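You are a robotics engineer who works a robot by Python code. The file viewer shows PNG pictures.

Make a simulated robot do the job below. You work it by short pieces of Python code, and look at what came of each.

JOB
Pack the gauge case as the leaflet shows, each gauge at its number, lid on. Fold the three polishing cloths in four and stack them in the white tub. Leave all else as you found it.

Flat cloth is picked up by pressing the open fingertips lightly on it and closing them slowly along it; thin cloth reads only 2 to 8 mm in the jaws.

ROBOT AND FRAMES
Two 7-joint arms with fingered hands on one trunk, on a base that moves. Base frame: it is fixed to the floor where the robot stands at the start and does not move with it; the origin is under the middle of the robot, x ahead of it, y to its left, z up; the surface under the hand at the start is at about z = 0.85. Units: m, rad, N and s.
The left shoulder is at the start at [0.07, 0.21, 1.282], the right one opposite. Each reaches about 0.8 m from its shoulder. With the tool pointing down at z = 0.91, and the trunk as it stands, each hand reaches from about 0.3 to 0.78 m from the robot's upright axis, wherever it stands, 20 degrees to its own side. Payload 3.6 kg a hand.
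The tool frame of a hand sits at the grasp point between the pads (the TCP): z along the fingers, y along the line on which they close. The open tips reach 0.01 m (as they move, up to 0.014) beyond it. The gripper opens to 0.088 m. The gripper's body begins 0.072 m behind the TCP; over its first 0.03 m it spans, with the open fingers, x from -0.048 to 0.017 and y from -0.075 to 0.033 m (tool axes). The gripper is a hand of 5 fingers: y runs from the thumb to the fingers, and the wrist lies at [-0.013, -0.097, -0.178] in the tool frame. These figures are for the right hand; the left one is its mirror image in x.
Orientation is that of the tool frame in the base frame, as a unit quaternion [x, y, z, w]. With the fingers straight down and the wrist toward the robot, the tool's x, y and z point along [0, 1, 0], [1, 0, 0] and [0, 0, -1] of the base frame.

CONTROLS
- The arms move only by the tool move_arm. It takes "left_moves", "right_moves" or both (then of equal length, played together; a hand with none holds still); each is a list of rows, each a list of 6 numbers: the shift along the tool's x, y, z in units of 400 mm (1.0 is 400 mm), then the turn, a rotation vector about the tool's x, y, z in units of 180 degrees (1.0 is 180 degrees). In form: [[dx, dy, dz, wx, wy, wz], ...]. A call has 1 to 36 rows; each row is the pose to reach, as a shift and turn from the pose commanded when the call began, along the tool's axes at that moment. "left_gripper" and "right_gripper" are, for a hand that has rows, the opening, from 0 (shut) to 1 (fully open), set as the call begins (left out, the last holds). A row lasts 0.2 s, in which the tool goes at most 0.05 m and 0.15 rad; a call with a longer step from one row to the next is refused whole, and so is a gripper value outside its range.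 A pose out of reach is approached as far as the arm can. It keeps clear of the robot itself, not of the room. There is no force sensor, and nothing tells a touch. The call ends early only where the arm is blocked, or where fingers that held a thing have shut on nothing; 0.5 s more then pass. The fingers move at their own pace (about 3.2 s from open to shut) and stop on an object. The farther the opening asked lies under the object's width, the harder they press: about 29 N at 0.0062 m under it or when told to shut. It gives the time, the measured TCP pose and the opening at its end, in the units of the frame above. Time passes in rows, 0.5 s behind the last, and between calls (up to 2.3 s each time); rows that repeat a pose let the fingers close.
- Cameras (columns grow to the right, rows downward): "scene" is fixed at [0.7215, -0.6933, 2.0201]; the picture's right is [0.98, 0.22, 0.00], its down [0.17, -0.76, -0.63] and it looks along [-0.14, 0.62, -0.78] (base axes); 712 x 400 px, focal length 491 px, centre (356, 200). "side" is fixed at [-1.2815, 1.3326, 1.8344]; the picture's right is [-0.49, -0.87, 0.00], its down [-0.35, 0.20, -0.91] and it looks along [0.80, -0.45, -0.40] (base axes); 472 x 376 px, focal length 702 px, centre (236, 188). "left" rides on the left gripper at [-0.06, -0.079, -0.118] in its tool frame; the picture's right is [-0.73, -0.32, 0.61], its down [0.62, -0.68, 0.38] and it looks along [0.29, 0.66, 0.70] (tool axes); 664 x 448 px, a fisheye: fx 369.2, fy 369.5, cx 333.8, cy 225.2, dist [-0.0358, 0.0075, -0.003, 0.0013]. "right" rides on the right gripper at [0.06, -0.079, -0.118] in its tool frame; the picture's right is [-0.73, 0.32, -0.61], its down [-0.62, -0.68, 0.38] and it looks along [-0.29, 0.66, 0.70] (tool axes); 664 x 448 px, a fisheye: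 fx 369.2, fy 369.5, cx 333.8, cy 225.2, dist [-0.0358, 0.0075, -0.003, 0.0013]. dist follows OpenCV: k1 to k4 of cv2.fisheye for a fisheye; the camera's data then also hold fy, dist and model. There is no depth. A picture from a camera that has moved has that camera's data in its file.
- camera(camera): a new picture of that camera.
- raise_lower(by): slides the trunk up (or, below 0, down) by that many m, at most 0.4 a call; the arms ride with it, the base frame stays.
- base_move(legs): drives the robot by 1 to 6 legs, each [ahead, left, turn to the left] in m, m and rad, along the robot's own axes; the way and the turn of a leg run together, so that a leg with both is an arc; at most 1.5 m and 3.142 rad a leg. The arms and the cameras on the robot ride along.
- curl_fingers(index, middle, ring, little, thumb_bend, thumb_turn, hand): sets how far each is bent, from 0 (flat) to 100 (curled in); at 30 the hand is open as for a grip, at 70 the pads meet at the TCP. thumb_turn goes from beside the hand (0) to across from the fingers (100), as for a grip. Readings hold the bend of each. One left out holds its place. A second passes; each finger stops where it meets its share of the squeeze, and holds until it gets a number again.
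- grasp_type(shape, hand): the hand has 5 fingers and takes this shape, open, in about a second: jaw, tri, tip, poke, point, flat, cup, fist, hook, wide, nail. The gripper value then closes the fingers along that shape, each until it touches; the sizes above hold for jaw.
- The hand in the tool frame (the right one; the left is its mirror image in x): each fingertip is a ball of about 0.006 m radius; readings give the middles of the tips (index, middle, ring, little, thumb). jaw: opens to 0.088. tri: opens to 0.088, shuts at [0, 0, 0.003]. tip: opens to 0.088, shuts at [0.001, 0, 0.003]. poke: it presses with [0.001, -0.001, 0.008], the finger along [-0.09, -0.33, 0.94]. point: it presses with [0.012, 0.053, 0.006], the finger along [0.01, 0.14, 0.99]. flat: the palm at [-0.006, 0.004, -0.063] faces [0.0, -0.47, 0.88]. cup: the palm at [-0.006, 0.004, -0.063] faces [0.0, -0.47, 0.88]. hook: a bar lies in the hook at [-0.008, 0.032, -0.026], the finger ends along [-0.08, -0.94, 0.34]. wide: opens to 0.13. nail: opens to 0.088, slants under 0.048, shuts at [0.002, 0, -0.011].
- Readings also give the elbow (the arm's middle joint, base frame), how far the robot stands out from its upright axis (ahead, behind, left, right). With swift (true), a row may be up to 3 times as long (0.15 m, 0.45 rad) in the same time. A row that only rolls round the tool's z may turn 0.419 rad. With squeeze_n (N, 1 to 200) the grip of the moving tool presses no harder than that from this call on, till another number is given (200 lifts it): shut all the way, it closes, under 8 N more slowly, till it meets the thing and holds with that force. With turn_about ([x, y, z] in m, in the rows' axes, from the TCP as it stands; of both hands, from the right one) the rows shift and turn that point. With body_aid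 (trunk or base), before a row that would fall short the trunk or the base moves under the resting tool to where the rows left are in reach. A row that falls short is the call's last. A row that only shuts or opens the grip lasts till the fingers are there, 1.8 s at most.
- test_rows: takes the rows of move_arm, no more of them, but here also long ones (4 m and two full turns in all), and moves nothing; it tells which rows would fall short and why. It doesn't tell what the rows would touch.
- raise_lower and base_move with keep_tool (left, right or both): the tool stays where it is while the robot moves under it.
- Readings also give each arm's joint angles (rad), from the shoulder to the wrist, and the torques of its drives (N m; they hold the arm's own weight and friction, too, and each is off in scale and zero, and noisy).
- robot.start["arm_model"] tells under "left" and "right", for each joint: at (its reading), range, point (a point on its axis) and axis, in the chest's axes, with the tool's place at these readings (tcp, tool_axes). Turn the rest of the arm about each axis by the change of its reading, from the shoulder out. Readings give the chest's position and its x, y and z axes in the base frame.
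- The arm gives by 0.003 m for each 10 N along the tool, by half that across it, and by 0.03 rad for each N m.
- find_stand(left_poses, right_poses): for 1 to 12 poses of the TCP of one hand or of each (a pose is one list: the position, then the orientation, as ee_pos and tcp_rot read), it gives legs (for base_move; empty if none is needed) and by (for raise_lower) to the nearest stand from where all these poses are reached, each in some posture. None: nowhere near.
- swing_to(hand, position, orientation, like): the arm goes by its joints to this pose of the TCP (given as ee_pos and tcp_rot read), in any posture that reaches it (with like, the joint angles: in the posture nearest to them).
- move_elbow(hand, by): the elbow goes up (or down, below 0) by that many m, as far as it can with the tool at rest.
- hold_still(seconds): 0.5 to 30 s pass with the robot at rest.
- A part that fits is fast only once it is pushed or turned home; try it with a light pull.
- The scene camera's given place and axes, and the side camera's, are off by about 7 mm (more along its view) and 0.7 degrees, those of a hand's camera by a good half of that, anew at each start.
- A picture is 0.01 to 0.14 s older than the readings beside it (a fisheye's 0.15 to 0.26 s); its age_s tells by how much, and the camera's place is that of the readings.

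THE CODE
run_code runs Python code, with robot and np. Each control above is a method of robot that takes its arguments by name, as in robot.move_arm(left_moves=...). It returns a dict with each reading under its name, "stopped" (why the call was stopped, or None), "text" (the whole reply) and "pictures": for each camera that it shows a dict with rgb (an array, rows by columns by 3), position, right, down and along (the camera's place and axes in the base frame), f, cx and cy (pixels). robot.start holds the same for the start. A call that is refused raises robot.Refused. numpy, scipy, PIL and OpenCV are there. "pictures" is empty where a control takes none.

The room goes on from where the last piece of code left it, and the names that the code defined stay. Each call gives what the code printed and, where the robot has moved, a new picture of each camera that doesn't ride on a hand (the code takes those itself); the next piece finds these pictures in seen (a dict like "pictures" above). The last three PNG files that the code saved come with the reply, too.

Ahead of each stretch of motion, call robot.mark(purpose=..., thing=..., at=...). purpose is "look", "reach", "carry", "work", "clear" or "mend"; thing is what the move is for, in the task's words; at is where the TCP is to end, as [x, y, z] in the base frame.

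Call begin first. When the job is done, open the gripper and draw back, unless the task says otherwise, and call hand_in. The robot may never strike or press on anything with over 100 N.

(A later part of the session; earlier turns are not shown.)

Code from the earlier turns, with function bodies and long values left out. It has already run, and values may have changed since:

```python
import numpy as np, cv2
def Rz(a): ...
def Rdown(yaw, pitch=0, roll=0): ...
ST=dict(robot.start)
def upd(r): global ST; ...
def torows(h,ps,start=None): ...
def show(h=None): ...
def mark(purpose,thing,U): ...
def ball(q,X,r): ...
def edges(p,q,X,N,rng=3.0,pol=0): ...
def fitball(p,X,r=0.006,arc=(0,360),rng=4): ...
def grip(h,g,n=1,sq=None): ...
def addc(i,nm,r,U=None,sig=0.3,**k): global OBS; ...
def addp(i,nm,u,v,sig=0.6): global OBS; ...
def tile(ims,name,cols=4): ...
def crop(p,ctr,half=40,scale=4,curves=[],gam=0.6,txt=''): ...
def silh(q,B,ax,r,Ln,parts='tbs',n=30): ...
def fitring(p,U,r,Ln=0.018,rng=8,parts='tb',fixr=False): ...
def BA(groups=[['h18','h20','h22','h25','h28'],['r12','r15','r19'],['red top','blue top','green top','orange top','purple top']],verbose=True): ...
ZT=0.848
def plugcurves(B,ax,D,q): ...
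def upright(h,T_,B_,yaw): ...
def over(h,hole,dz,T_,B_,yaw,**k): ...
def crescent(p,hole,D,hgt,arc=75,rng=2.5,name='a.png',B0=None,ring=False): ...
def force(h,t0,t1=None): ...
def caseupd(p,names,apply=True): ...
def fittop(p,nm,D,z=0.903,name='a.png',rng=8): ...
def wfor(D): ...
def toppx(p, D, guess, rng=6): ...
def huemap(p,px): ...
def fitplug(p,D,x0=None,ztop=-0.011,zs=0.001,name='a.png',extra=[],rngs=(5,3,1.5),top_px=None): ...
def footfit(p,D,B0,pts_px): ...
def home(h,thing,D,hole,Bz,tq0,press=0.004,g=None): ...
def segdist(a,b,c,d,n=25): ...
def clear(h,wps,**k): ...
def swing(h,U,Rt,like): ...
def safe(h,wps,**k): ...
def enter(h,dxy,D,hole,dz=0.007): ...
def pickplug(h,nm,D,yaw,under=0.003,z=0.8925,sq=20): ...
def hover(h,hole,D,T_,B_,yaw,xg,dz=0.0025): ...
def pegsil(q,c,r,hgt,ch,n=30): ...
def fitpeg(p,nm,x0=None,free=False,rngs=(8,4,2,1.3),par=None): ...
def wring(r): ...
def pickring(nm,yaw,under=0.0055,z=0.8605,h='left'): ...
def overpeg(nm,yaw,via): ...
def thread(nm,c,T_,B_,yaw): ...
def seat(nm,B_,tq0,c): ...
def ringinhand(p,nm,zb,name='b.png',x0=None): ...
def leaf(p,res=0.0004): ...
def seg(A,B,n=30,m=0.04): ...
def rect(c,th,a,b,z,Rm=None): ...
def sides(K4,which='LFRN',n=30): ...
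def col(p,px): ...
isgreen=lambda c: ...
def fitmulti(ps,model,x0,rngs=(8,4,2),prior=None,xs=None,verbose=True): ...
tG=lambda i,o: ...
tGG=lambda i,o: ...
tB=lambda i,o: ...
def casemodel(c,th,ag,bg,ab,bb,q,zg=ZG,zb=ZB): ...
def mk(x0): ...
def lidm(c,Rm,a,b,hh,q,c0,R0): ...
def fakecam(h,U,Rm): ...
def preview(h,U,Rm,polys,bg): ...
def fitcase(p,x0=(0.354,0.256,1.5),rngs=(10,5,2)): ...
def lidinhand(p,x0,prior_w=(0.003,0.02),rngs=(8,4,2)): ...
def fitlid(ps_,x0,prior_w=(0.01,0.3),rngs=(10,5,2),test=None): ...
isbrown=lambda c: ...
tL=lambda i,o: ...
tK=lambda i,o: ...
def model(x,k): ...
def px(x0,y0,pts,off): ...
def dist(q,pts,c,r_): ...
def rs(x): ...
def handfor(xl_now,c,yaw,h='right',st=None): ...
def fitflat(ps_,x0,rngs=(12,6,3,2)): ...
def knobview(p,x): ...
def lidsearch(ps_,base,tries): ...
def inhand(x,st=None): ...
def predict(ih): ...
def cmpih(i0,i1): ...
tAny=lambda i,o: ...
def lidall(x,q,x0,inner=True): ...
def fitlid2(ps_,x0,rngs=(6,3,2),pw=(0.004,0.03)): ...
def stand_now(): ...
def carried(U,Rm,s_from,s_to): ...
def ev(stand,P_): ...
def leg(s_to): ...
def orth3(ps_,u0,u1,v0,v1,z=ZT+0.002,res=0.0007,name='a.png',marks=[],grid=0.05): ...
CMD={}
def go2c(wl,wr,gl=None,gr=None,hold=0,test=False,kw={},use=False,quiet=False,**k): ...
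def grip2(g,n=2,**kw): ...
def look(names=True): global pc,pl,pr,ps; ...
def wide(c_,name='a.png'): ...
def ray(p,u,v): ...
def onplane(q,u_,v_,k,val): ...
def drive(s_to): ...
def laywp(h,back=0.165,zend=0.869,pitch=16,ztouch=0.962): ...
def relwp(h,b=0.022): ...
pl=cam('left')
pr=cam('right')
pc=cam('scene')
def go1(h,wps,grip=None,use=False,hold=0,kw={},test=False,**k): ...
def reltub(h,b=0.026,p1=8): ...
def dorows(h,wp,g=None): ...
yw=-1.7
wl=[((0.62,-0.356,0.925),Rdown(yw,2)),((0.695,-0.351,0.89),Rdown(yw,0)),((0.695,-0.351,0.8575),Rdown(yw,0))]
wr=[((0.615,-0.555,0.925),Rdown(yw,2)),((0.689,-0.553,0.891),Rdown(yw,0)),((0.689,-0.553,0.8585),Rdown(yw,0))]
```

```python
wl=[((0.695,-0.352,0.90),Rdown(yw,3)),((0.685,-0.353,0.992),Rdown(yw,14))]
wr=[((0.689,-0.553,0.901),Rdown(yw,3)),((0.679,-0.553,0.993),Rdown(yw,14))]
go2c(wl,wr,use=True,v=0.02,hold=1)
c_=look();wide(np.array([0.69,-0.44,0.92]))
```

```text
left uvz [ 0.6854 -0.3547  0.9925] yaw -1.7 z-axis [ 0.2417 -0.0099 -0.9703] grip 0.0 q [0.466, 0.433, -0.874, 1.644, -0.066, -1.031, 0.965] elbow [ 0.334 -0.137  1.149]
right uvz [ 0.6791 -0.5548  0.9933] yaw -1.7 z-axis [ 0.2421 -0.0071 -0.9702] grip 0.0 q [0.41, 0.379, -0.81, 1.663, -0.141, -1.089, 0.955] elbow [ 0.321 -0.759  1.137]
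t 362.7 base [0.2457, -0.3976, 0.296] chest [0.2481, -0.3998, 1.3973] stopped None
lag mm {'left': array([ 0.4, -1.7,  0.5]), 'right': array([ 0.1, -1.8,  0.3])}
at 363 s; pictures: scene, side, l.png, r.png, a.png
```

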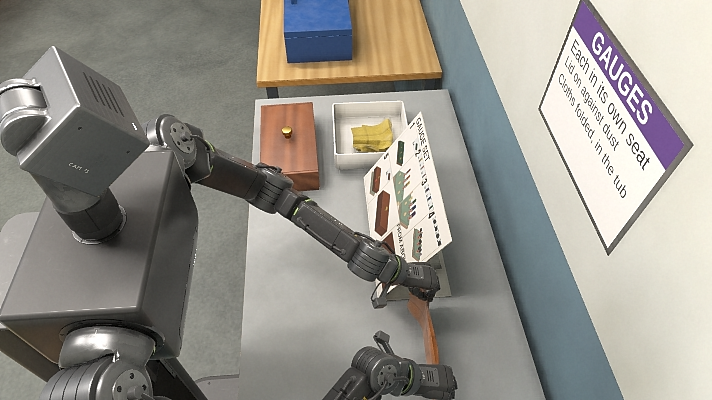

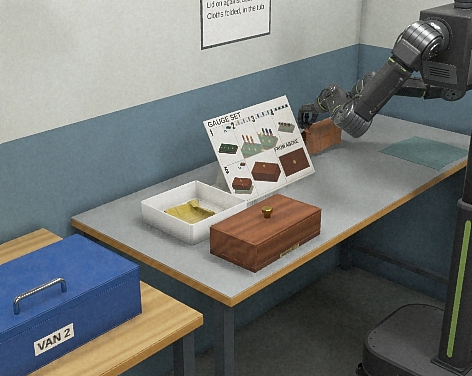

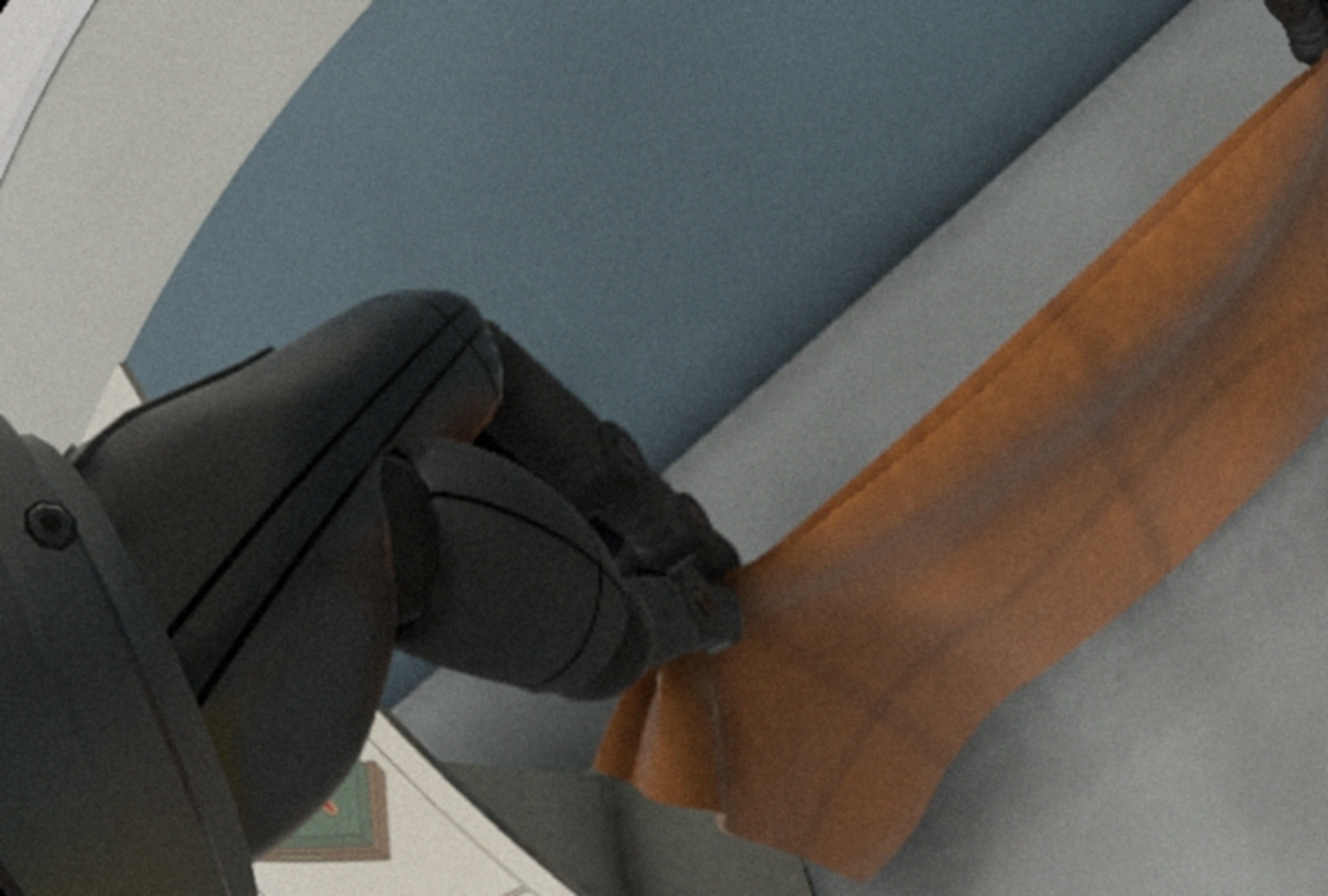

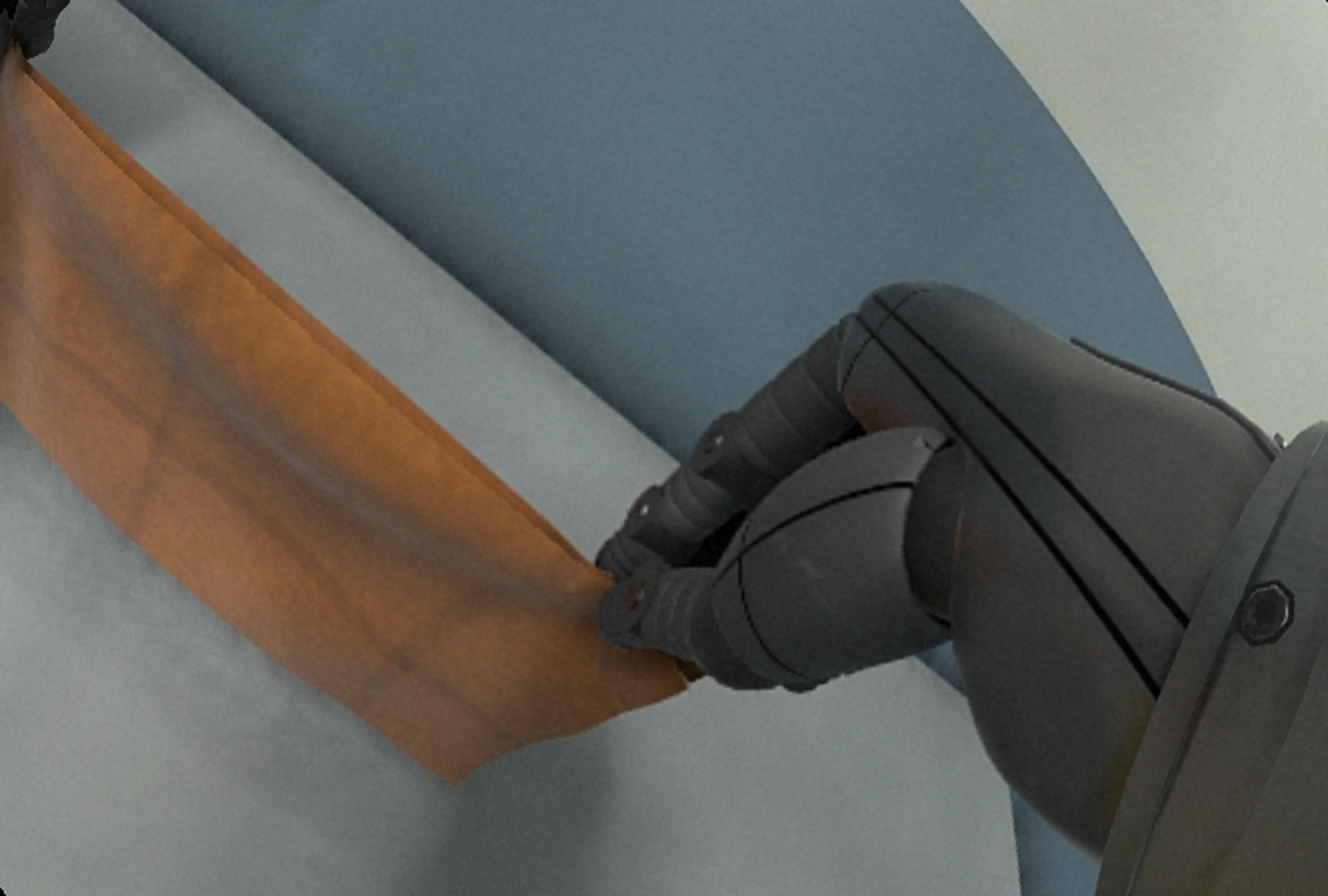

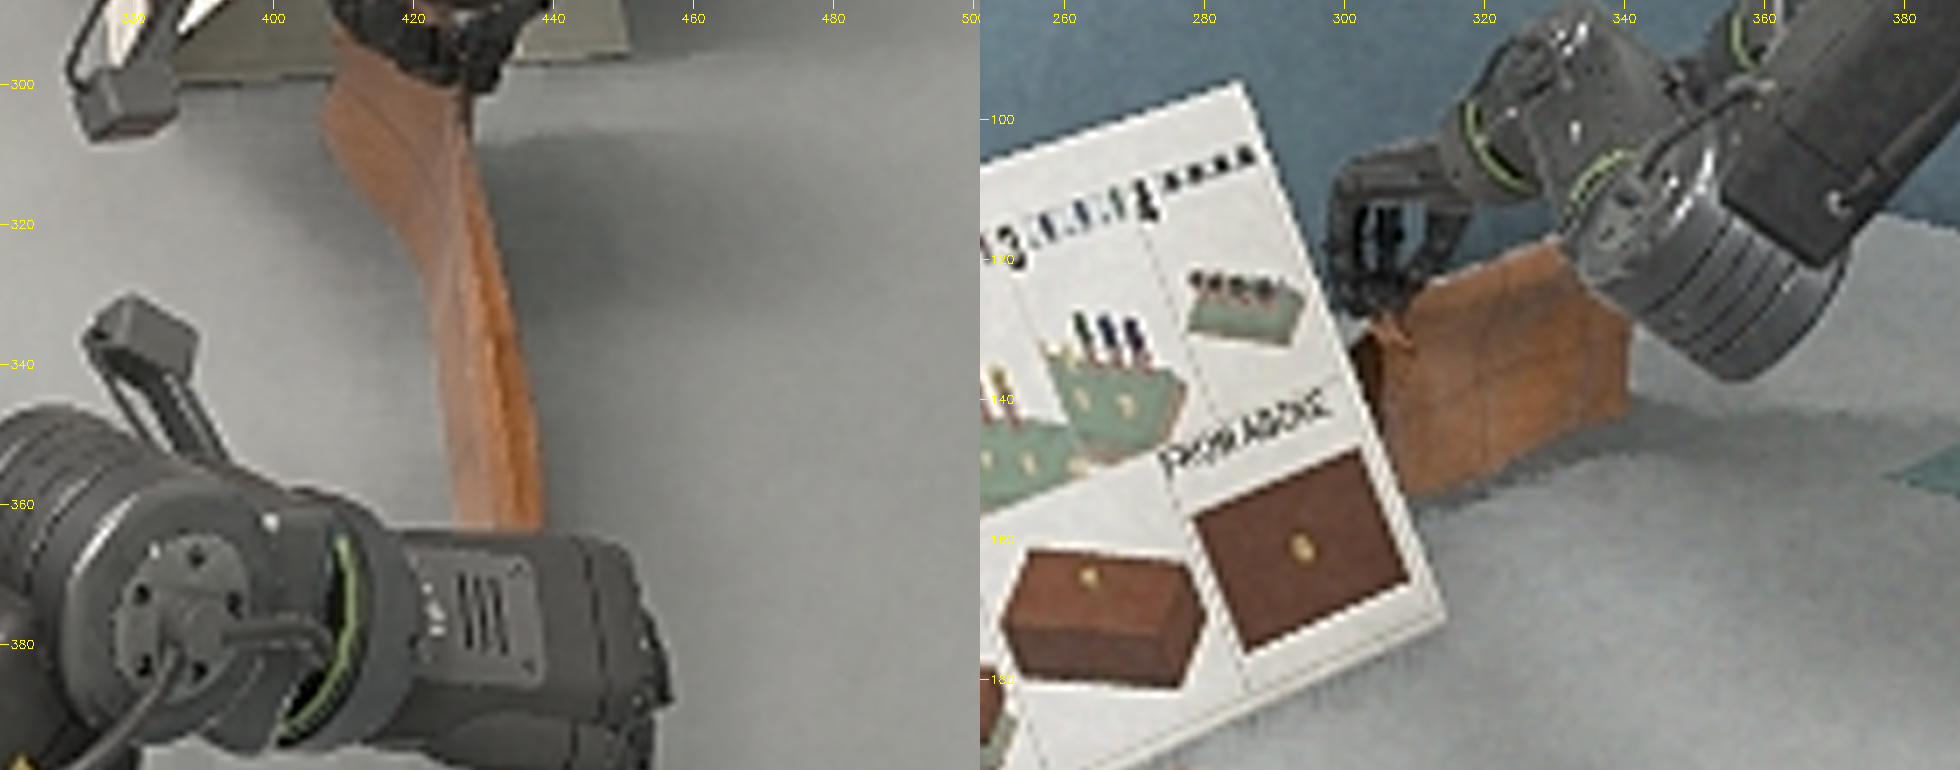

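```python
wl=laywp('left',back=0.195,ztouch=0.967,pitch=18);wr=laywp('right',back=0.195,ztouch=0.967,pitch=18)
print(wl[-1][0],wr[-1][0]);mark('work','orange polishing cloth',wl[-1][0])
go2c(wl,wr,use=True,v=0.016,rad=0.02)
c_=look();wide(np.array([0.53,-0.44,0.88]))
```

```text
[ 0.4901 -0.3472  0.869 ] [ 0.4841 -0.5472  0.87  ]
left uvz [ 0.4899 -0.3478  0.87  ] yaw -1.8 z-axis [ 0.3079 -0.0127 -0.9513] grip 0.0 q [-0.08, 0.524, -0.951, 1.759, -0.773, -0.885, 1.445] elbow [ 0.182 -0.112  1.119]
right uvz [ 0.4838 -0.5485  0.8696] yaw -1.8 z-axis [ 0.3088 -0.0072 -0.9511] grip 0.0 q [-0.12, 0.443, -0.92, 1.744, -0.827, -0.935, 1.438] elbow [ 0.17  -0.775  1.11 ]
t 366.9 base [0.2457, -0.3976, 0.296] chest [0.2457, -0.4003, 1.3971] stopped None
lag mm {'left': array([-0.2, -0.6,  1. ]), 'right': array([-0.3, -1.3, -0.4])}
at 367 s; pictures: scene, side, l.png, r.png, a.png
```

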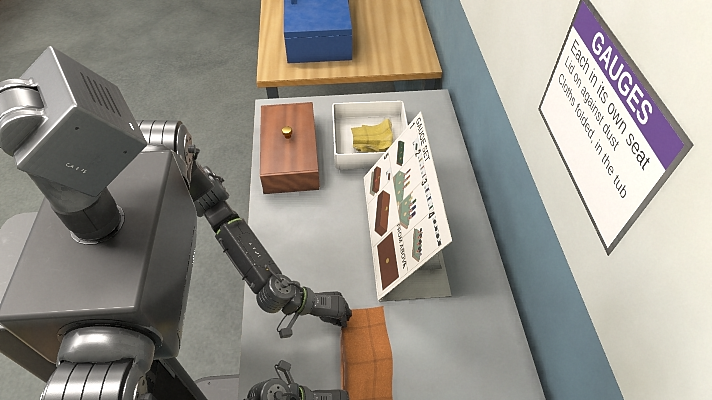

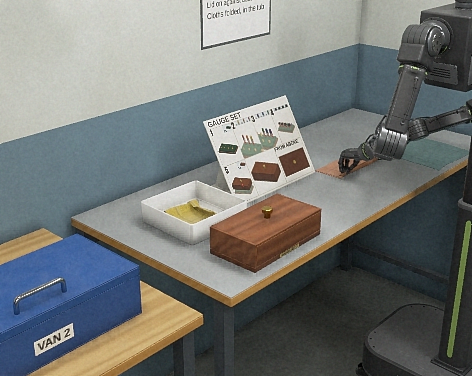

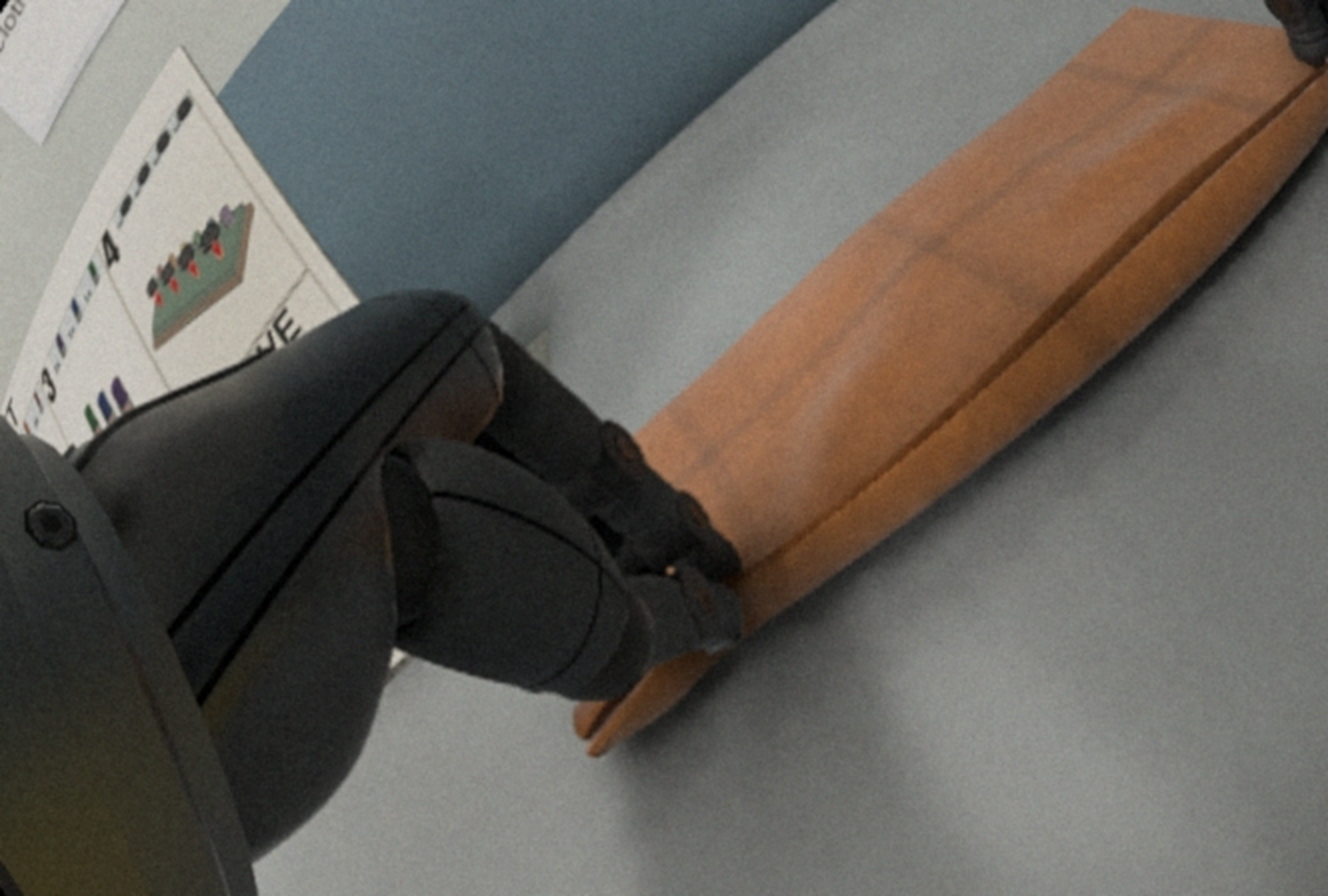

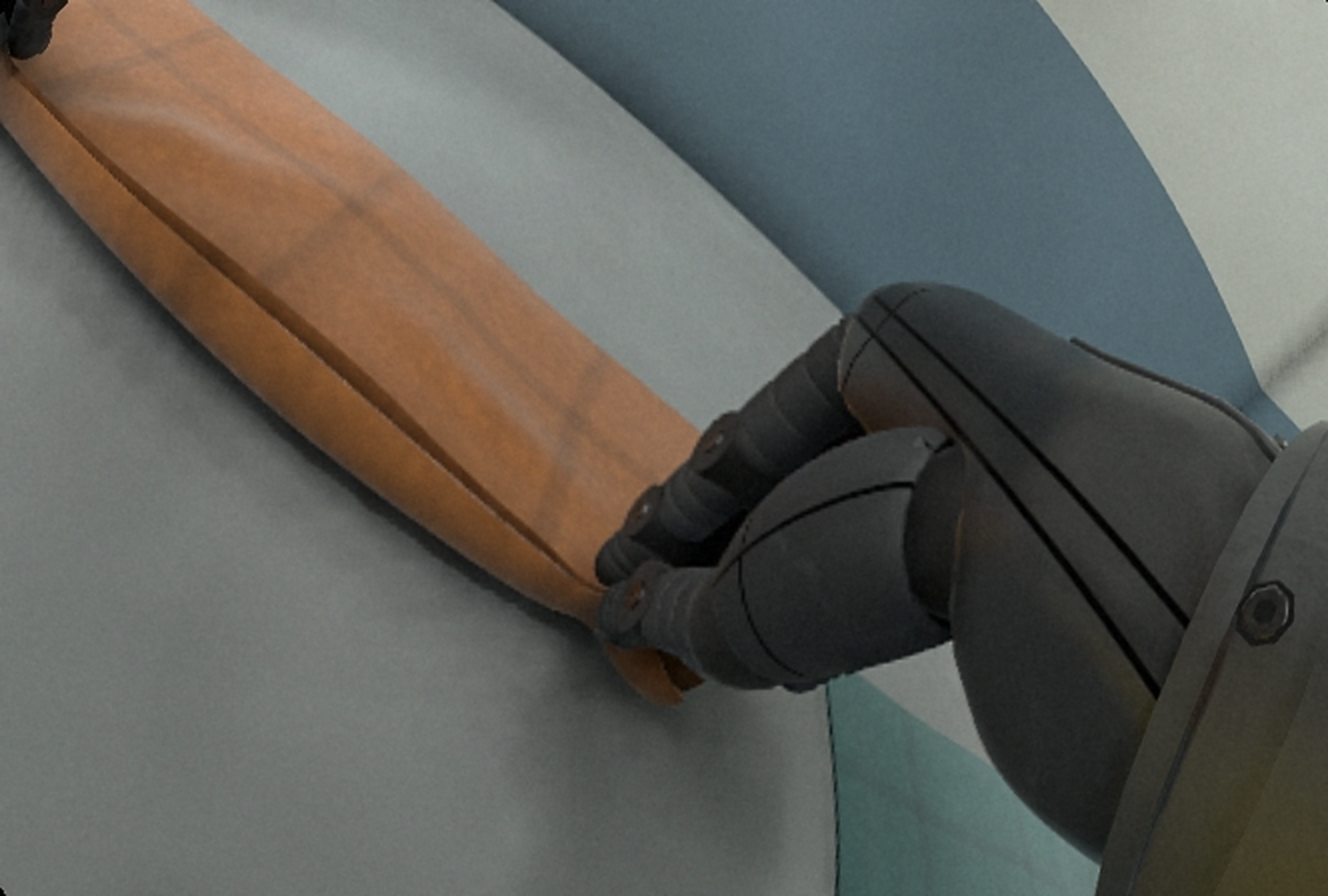

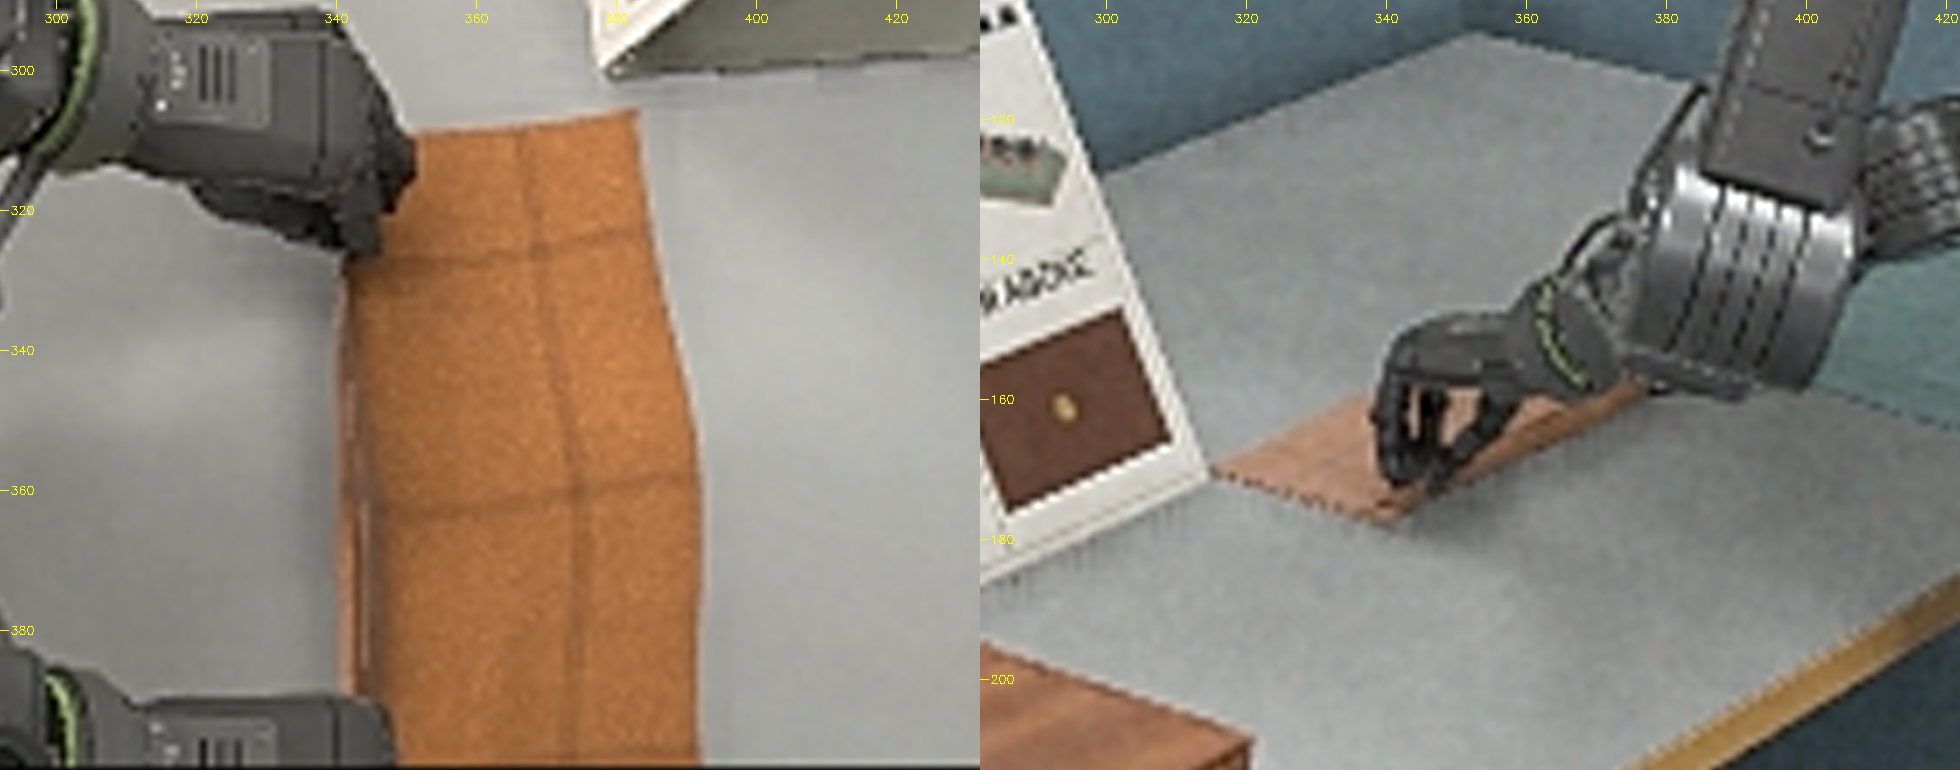

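```python
def relwp2(h,b=0.032):
    a,Rm=CMD[h];yaw=np.degrees(np.arctan2(Rm[1,1],Rm[0,1]));f_=Rz(yaw)@[1,0,0.]
    return [(a-f_*b*t+[0,0,-0.001*t],Rm) for t in(0.02,0.08,0.22,0.42,0.62,0.82,1.0)]+[(a-f_*(b+d_)+[0,0,z_],Rm) for d_,z_ in((0.004,0.003),(0.006,0.012),(0.006,0.028),(0.006,0.046),(0.006,0.058))]
def dorows2(wl,wr,g):
    a={'left_moves':torows('left',wl,CMD['left']),'right_moves':torows('right',wr,CMD['right'])};t=robot.test_rows(**a)['text']
    if not t.startswith('every row'): print(t);raise RuntimeError('out of reach')
    r=upd(robot.move_arm(left_gripper=g/0.088,right_gripper=g/0.088,**a));CMD['left']=wl[-1];CMD['right']=wr[-1];show()
    if r['stopped']: raise RuntimeError(str(r['stopped']))
wl,wr=relwp2('left'),relwp2('right');mark('clear','orange polishing cloth',wl[-1][0])
dorows2(wl,wr,0.038)
c_=look();orth3([pl,pr,pc],0.40,0.70,-0.66,-0.24,z=ZT+0.005,res=0.0007)
```

```text
left uvz [ 0.4514 -0.3466  0.9272] yaw -1.8 z-axis [ 0.3068 -0.0111 -0.9517] grip 0.0378 q [-0.182, 0.62, -0.949, 2.051, -0.747, -1.037, 1.347] elbow [ 0.157 -0.086  1.135]
right uvz [ 0.4452 -0.5477  0.9279] yaw -1.8 z-axis [ 0.3088 -0.0072 -0.9511] grip 0.0384 q [-0.222, 0.524, -0.934, 2.033, -0.81, -1.089, 1.33] elbow [ 0.142 -0.798  1.123]
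t 371.1 base [0.2457, -0.3976, 0.296] chest [0.2455, -0.4004, 1.397] stopped None
at 371 s; pictures: scene, side, l.png, r.png, a.png
```

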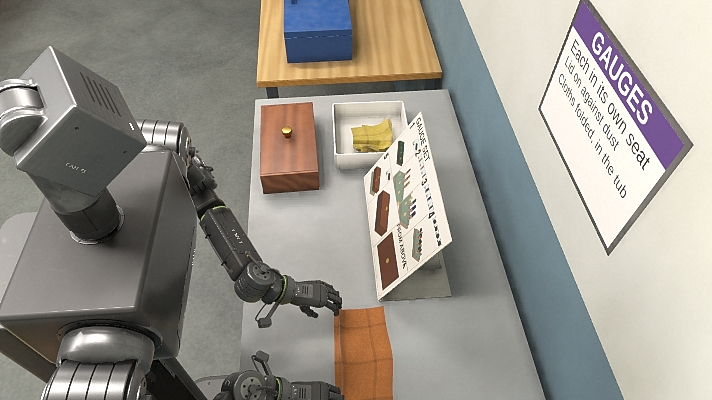

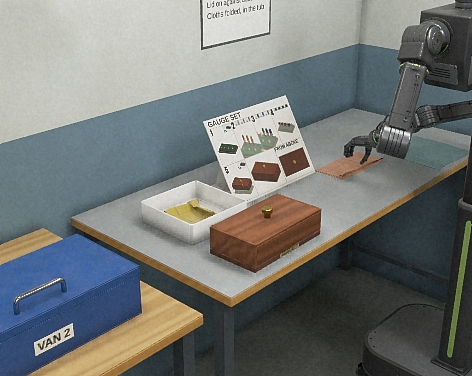

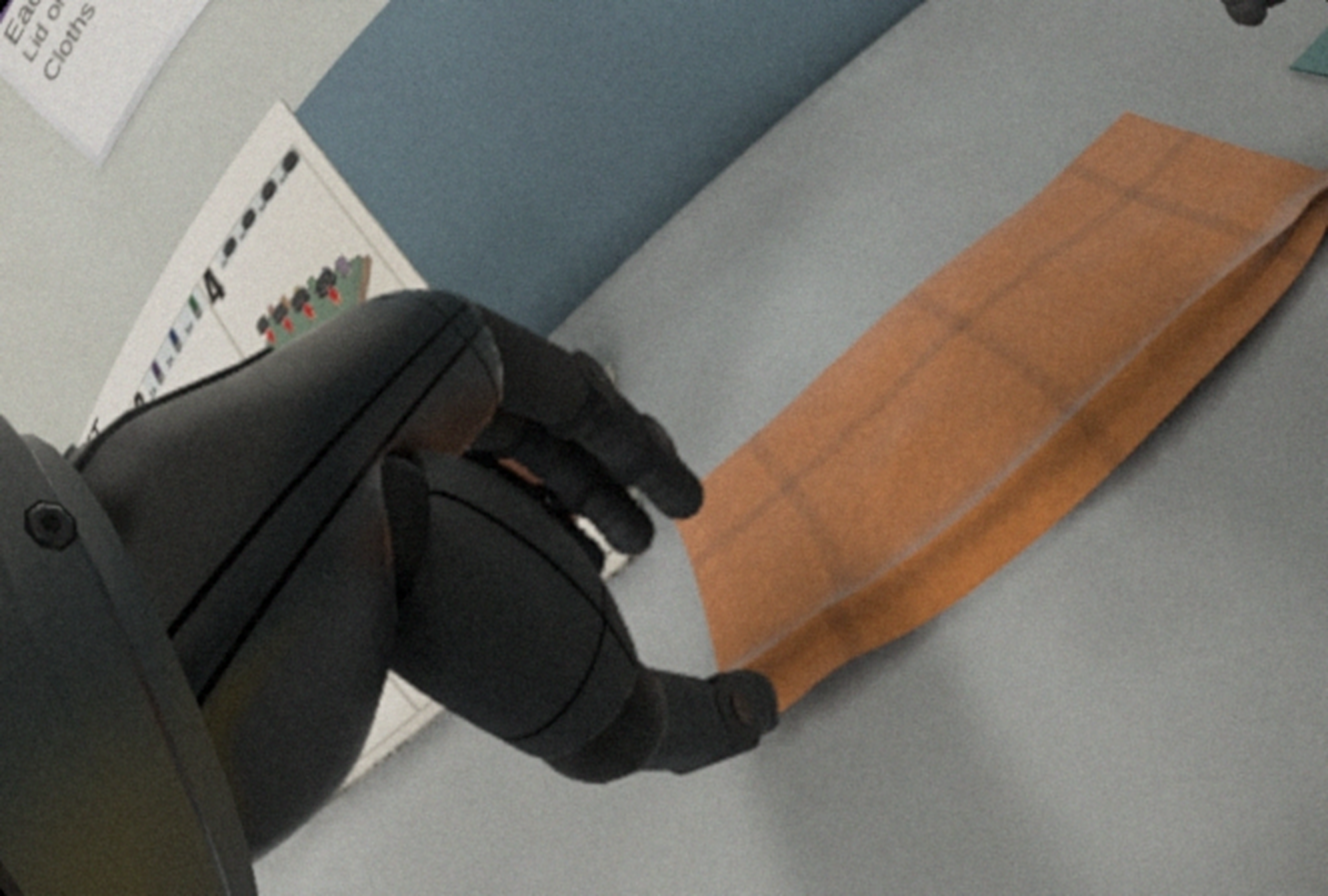

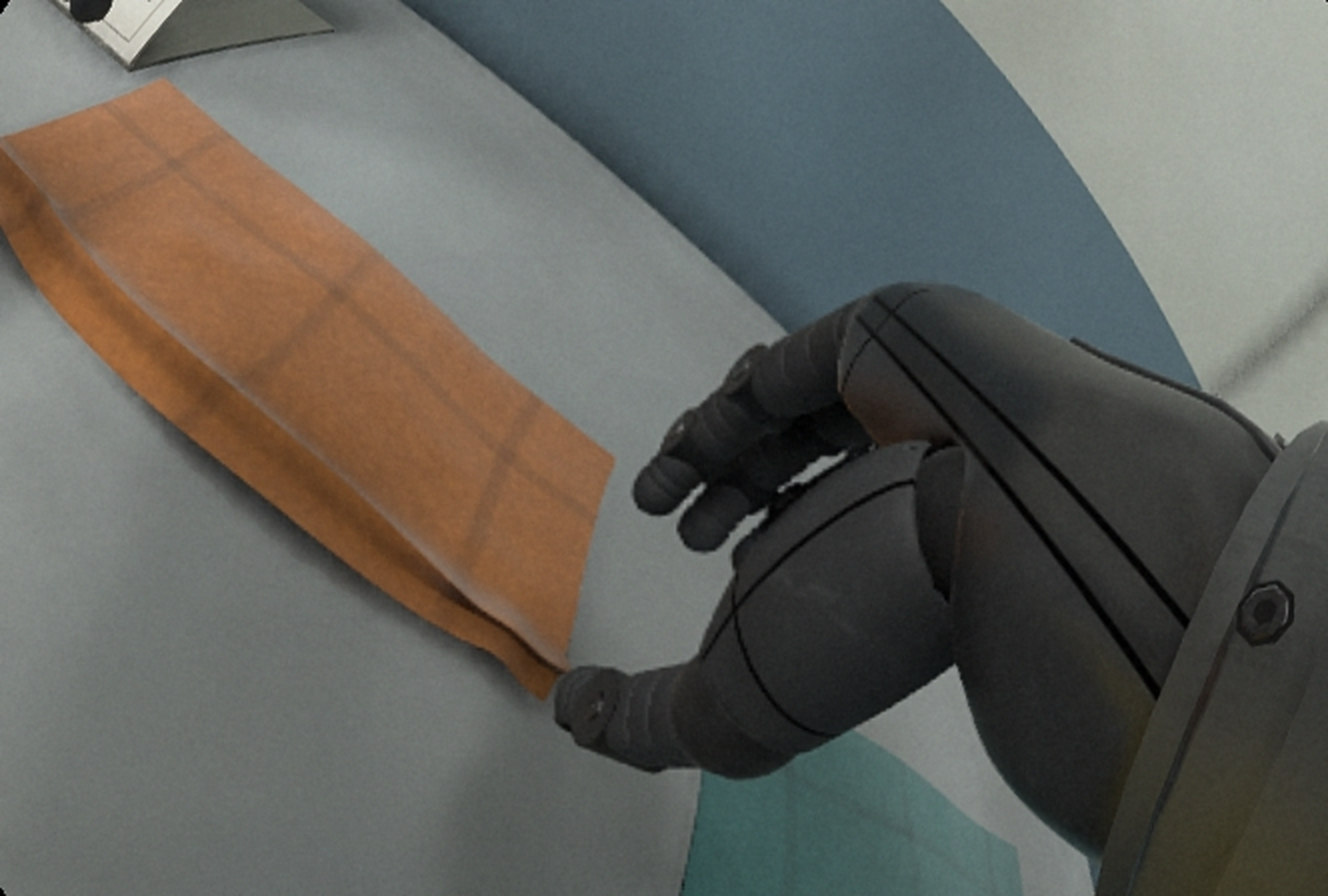

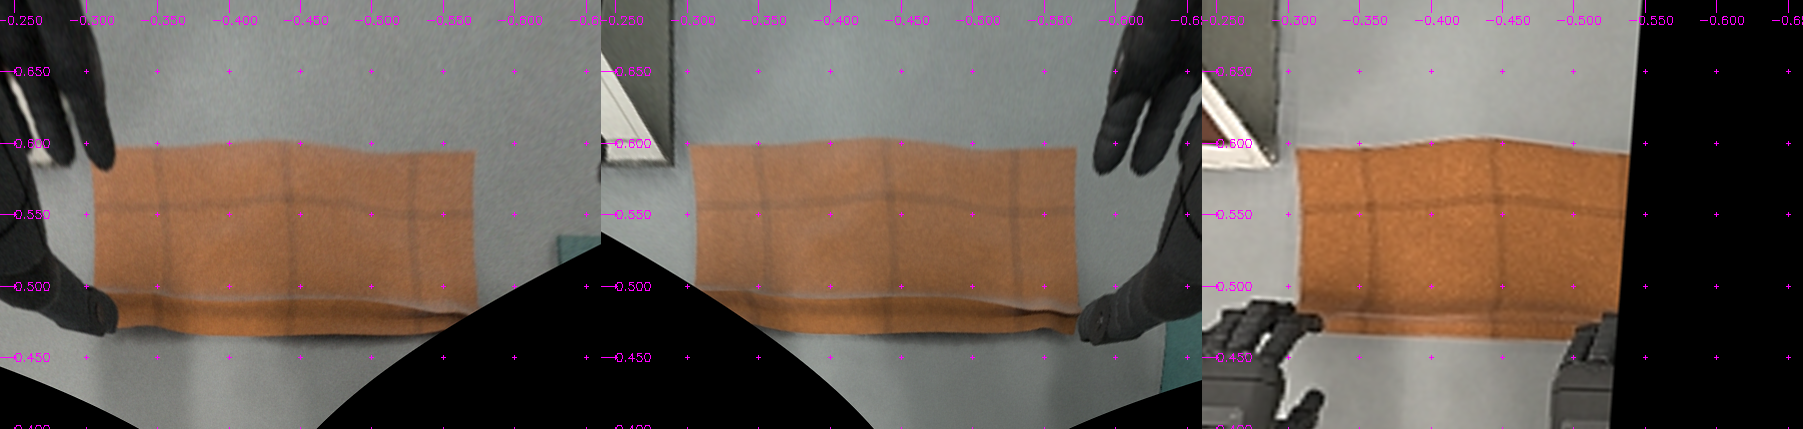

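```python
yw2=-90.5
wl=[((0.48,-0.375,0.94),Rdown(-35,10)),((0.529,-0.437,0.905),Rdown(yw2,0)),((0.531,-0.438,0.859),Rdown(yw2,0))]
wr=[((0.44,-0.62,0.955),Rdown(15,14)),((0.44,-0.65,0.96),Rdown(25,12))]
go2c(wl,wr,use=True,test=True,rad=0.025,vend=(0.005,0.012),hold=1)
print({k:v for k,v in ST.items() if 'out' in k or 'stand' in k})
```

```text
18 every row is in reach
{"left joints allow a turn about the tool's z of": [2.094, -1.222], "right joints allow a turn about the tool's z of": [1.047, -2.269], 'stands out': [0.38, 0.27, 0.44, 0.42]}
at 371 s; pictures: scene, side
```

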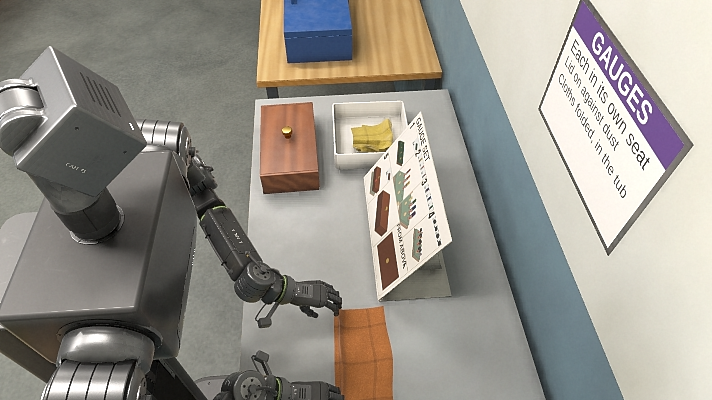

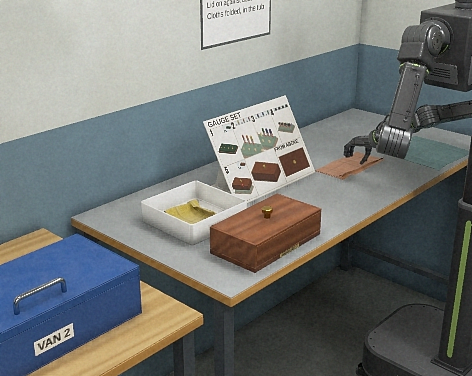

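```python
wr=[((0.445,-0.59,0.945),Rdown(0,16)),((0.445,-0.615,0.96),Rdown(0,14))]
mark('reach','orange polishing cloth',wl[-1][0])
go2c(wl,wr,use=True,rad=0.025,vend=(0.005,0.012),hold=1,gl=0.046/0.088,gr=0.042/0.088)
print(ST['stands out'])
c_=look();orth3([pl,pr,pc],0.22,0.70,-0.95,-0.24,z=ZT+0.004,res=0.0011)
```

```text
left uvz [ 0.531  -0.4394  0.8607] yaw -90.6 z-axis [ 0.  0. -1.] grip 0.045 q [0.983, 0.403, -1.911, 1.283, 1.813, -0.408, -1.023] elbow [ 0.426 -0.15   1.226]
right uvz [ 0.445  -0.6168  0.959 ] yaw 0.1 z-axis [ 0.2386  0.0015 -0.9711] grip 0.0411 q [-0.239, 0.794, -0.834, 2.236, -0.553, -1.079, 1.292] elbow [ 0.151 -0.869  1.169]
t 375.5 base [0.2457, -0.3976, 0.296] chest [0.2467, -0.4008, 1.3968] stopped None
lag mm {'left': array([ 0. , -1.4,  1.7]), 'right': array([ 0. , -1.8, -1. ])}
[0.48, 0.27, 0.38, 0.49]
at 376 s; pictures: scene, side, l.png, r.png, a.png
```

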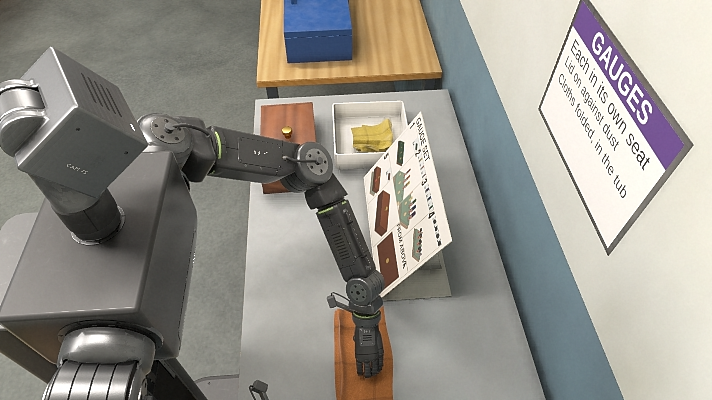

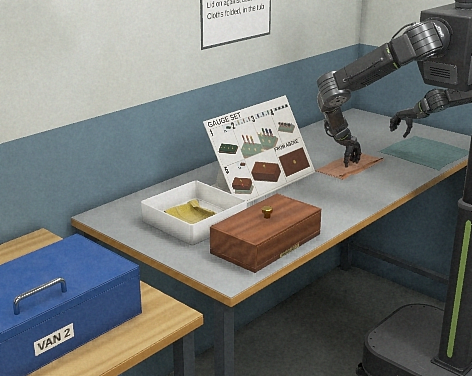

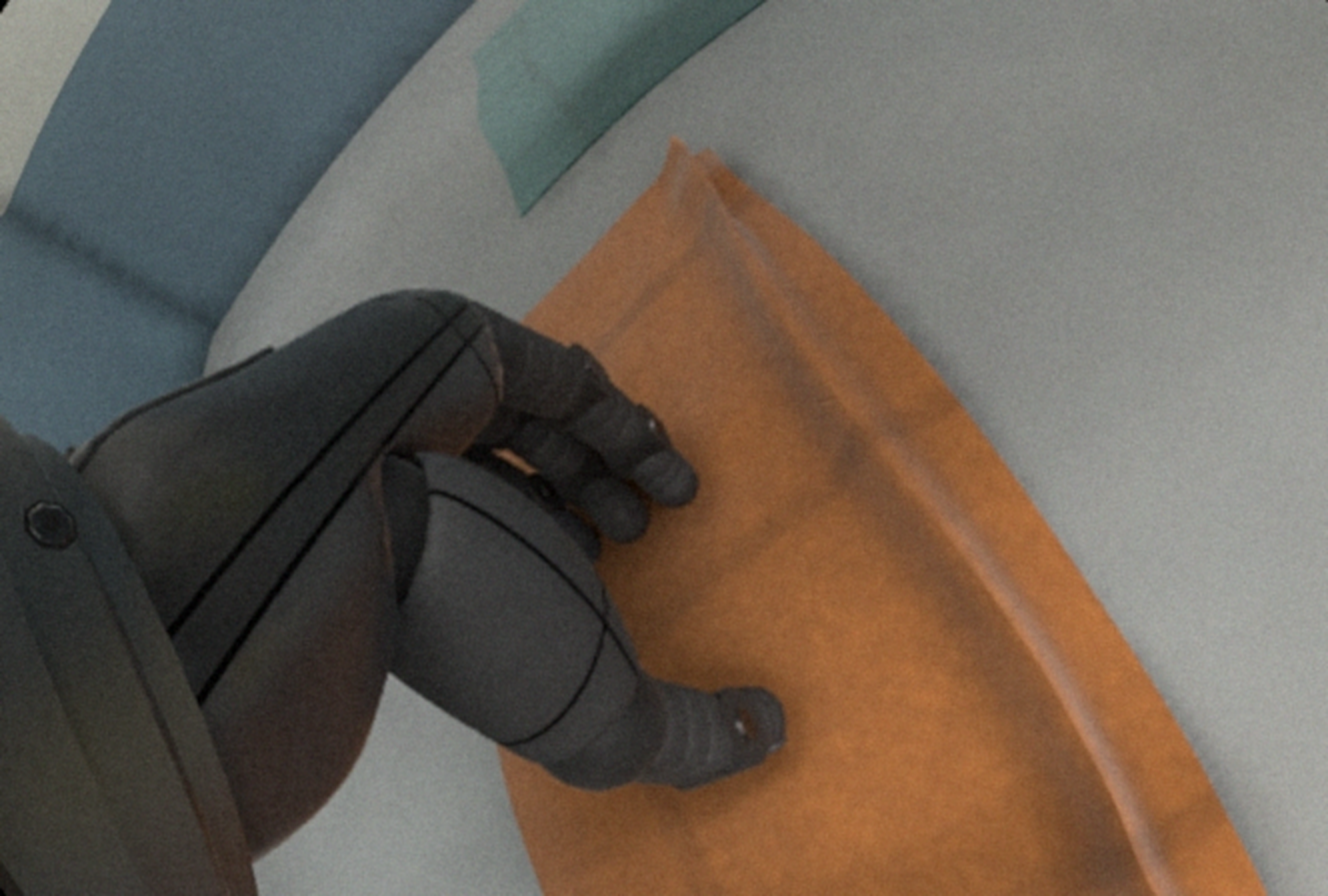

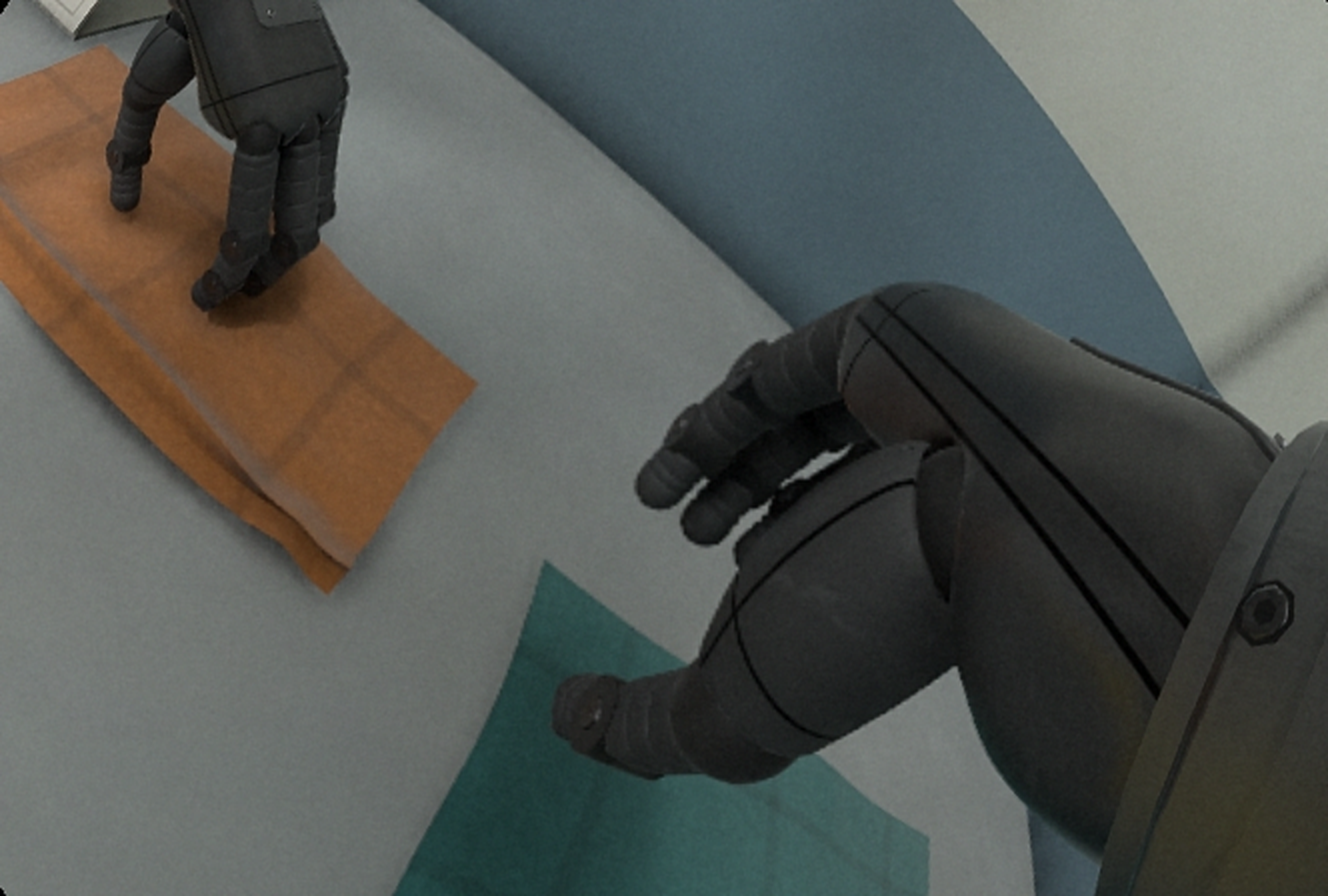

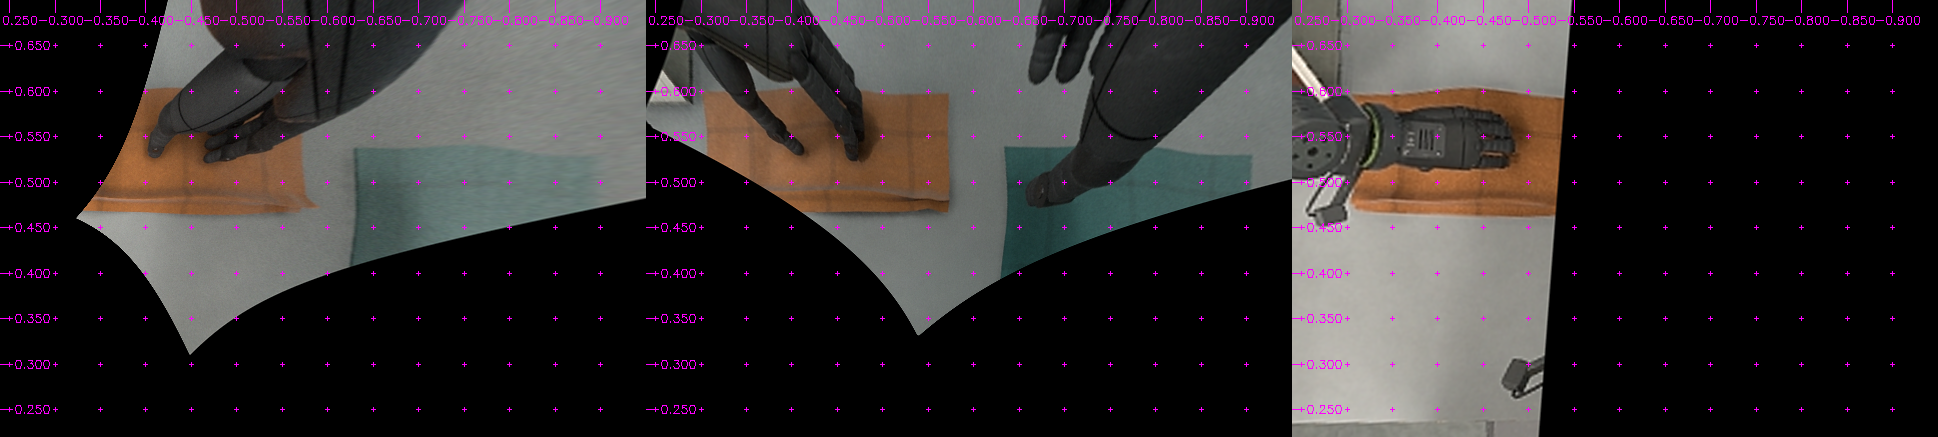

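```python
mark('work','orange polishing cloth',(0.52,-0.438,1.01))
grip('left',0,n=2)
c_=look();wide(np.array([0.53,-0.44,0.88]))
```

```text
t 378.5 grip 0.0 tips [[-0.0051, 0.0021, 0.0042], [0.0087, 0.0031, 0.0038], [-0.0004, -0.0104, 0.003]] stopped None [ 0.5315 -0.439   0.8615]
at 379 s; pictures: scene, side, l.png, r.png, a.png
```

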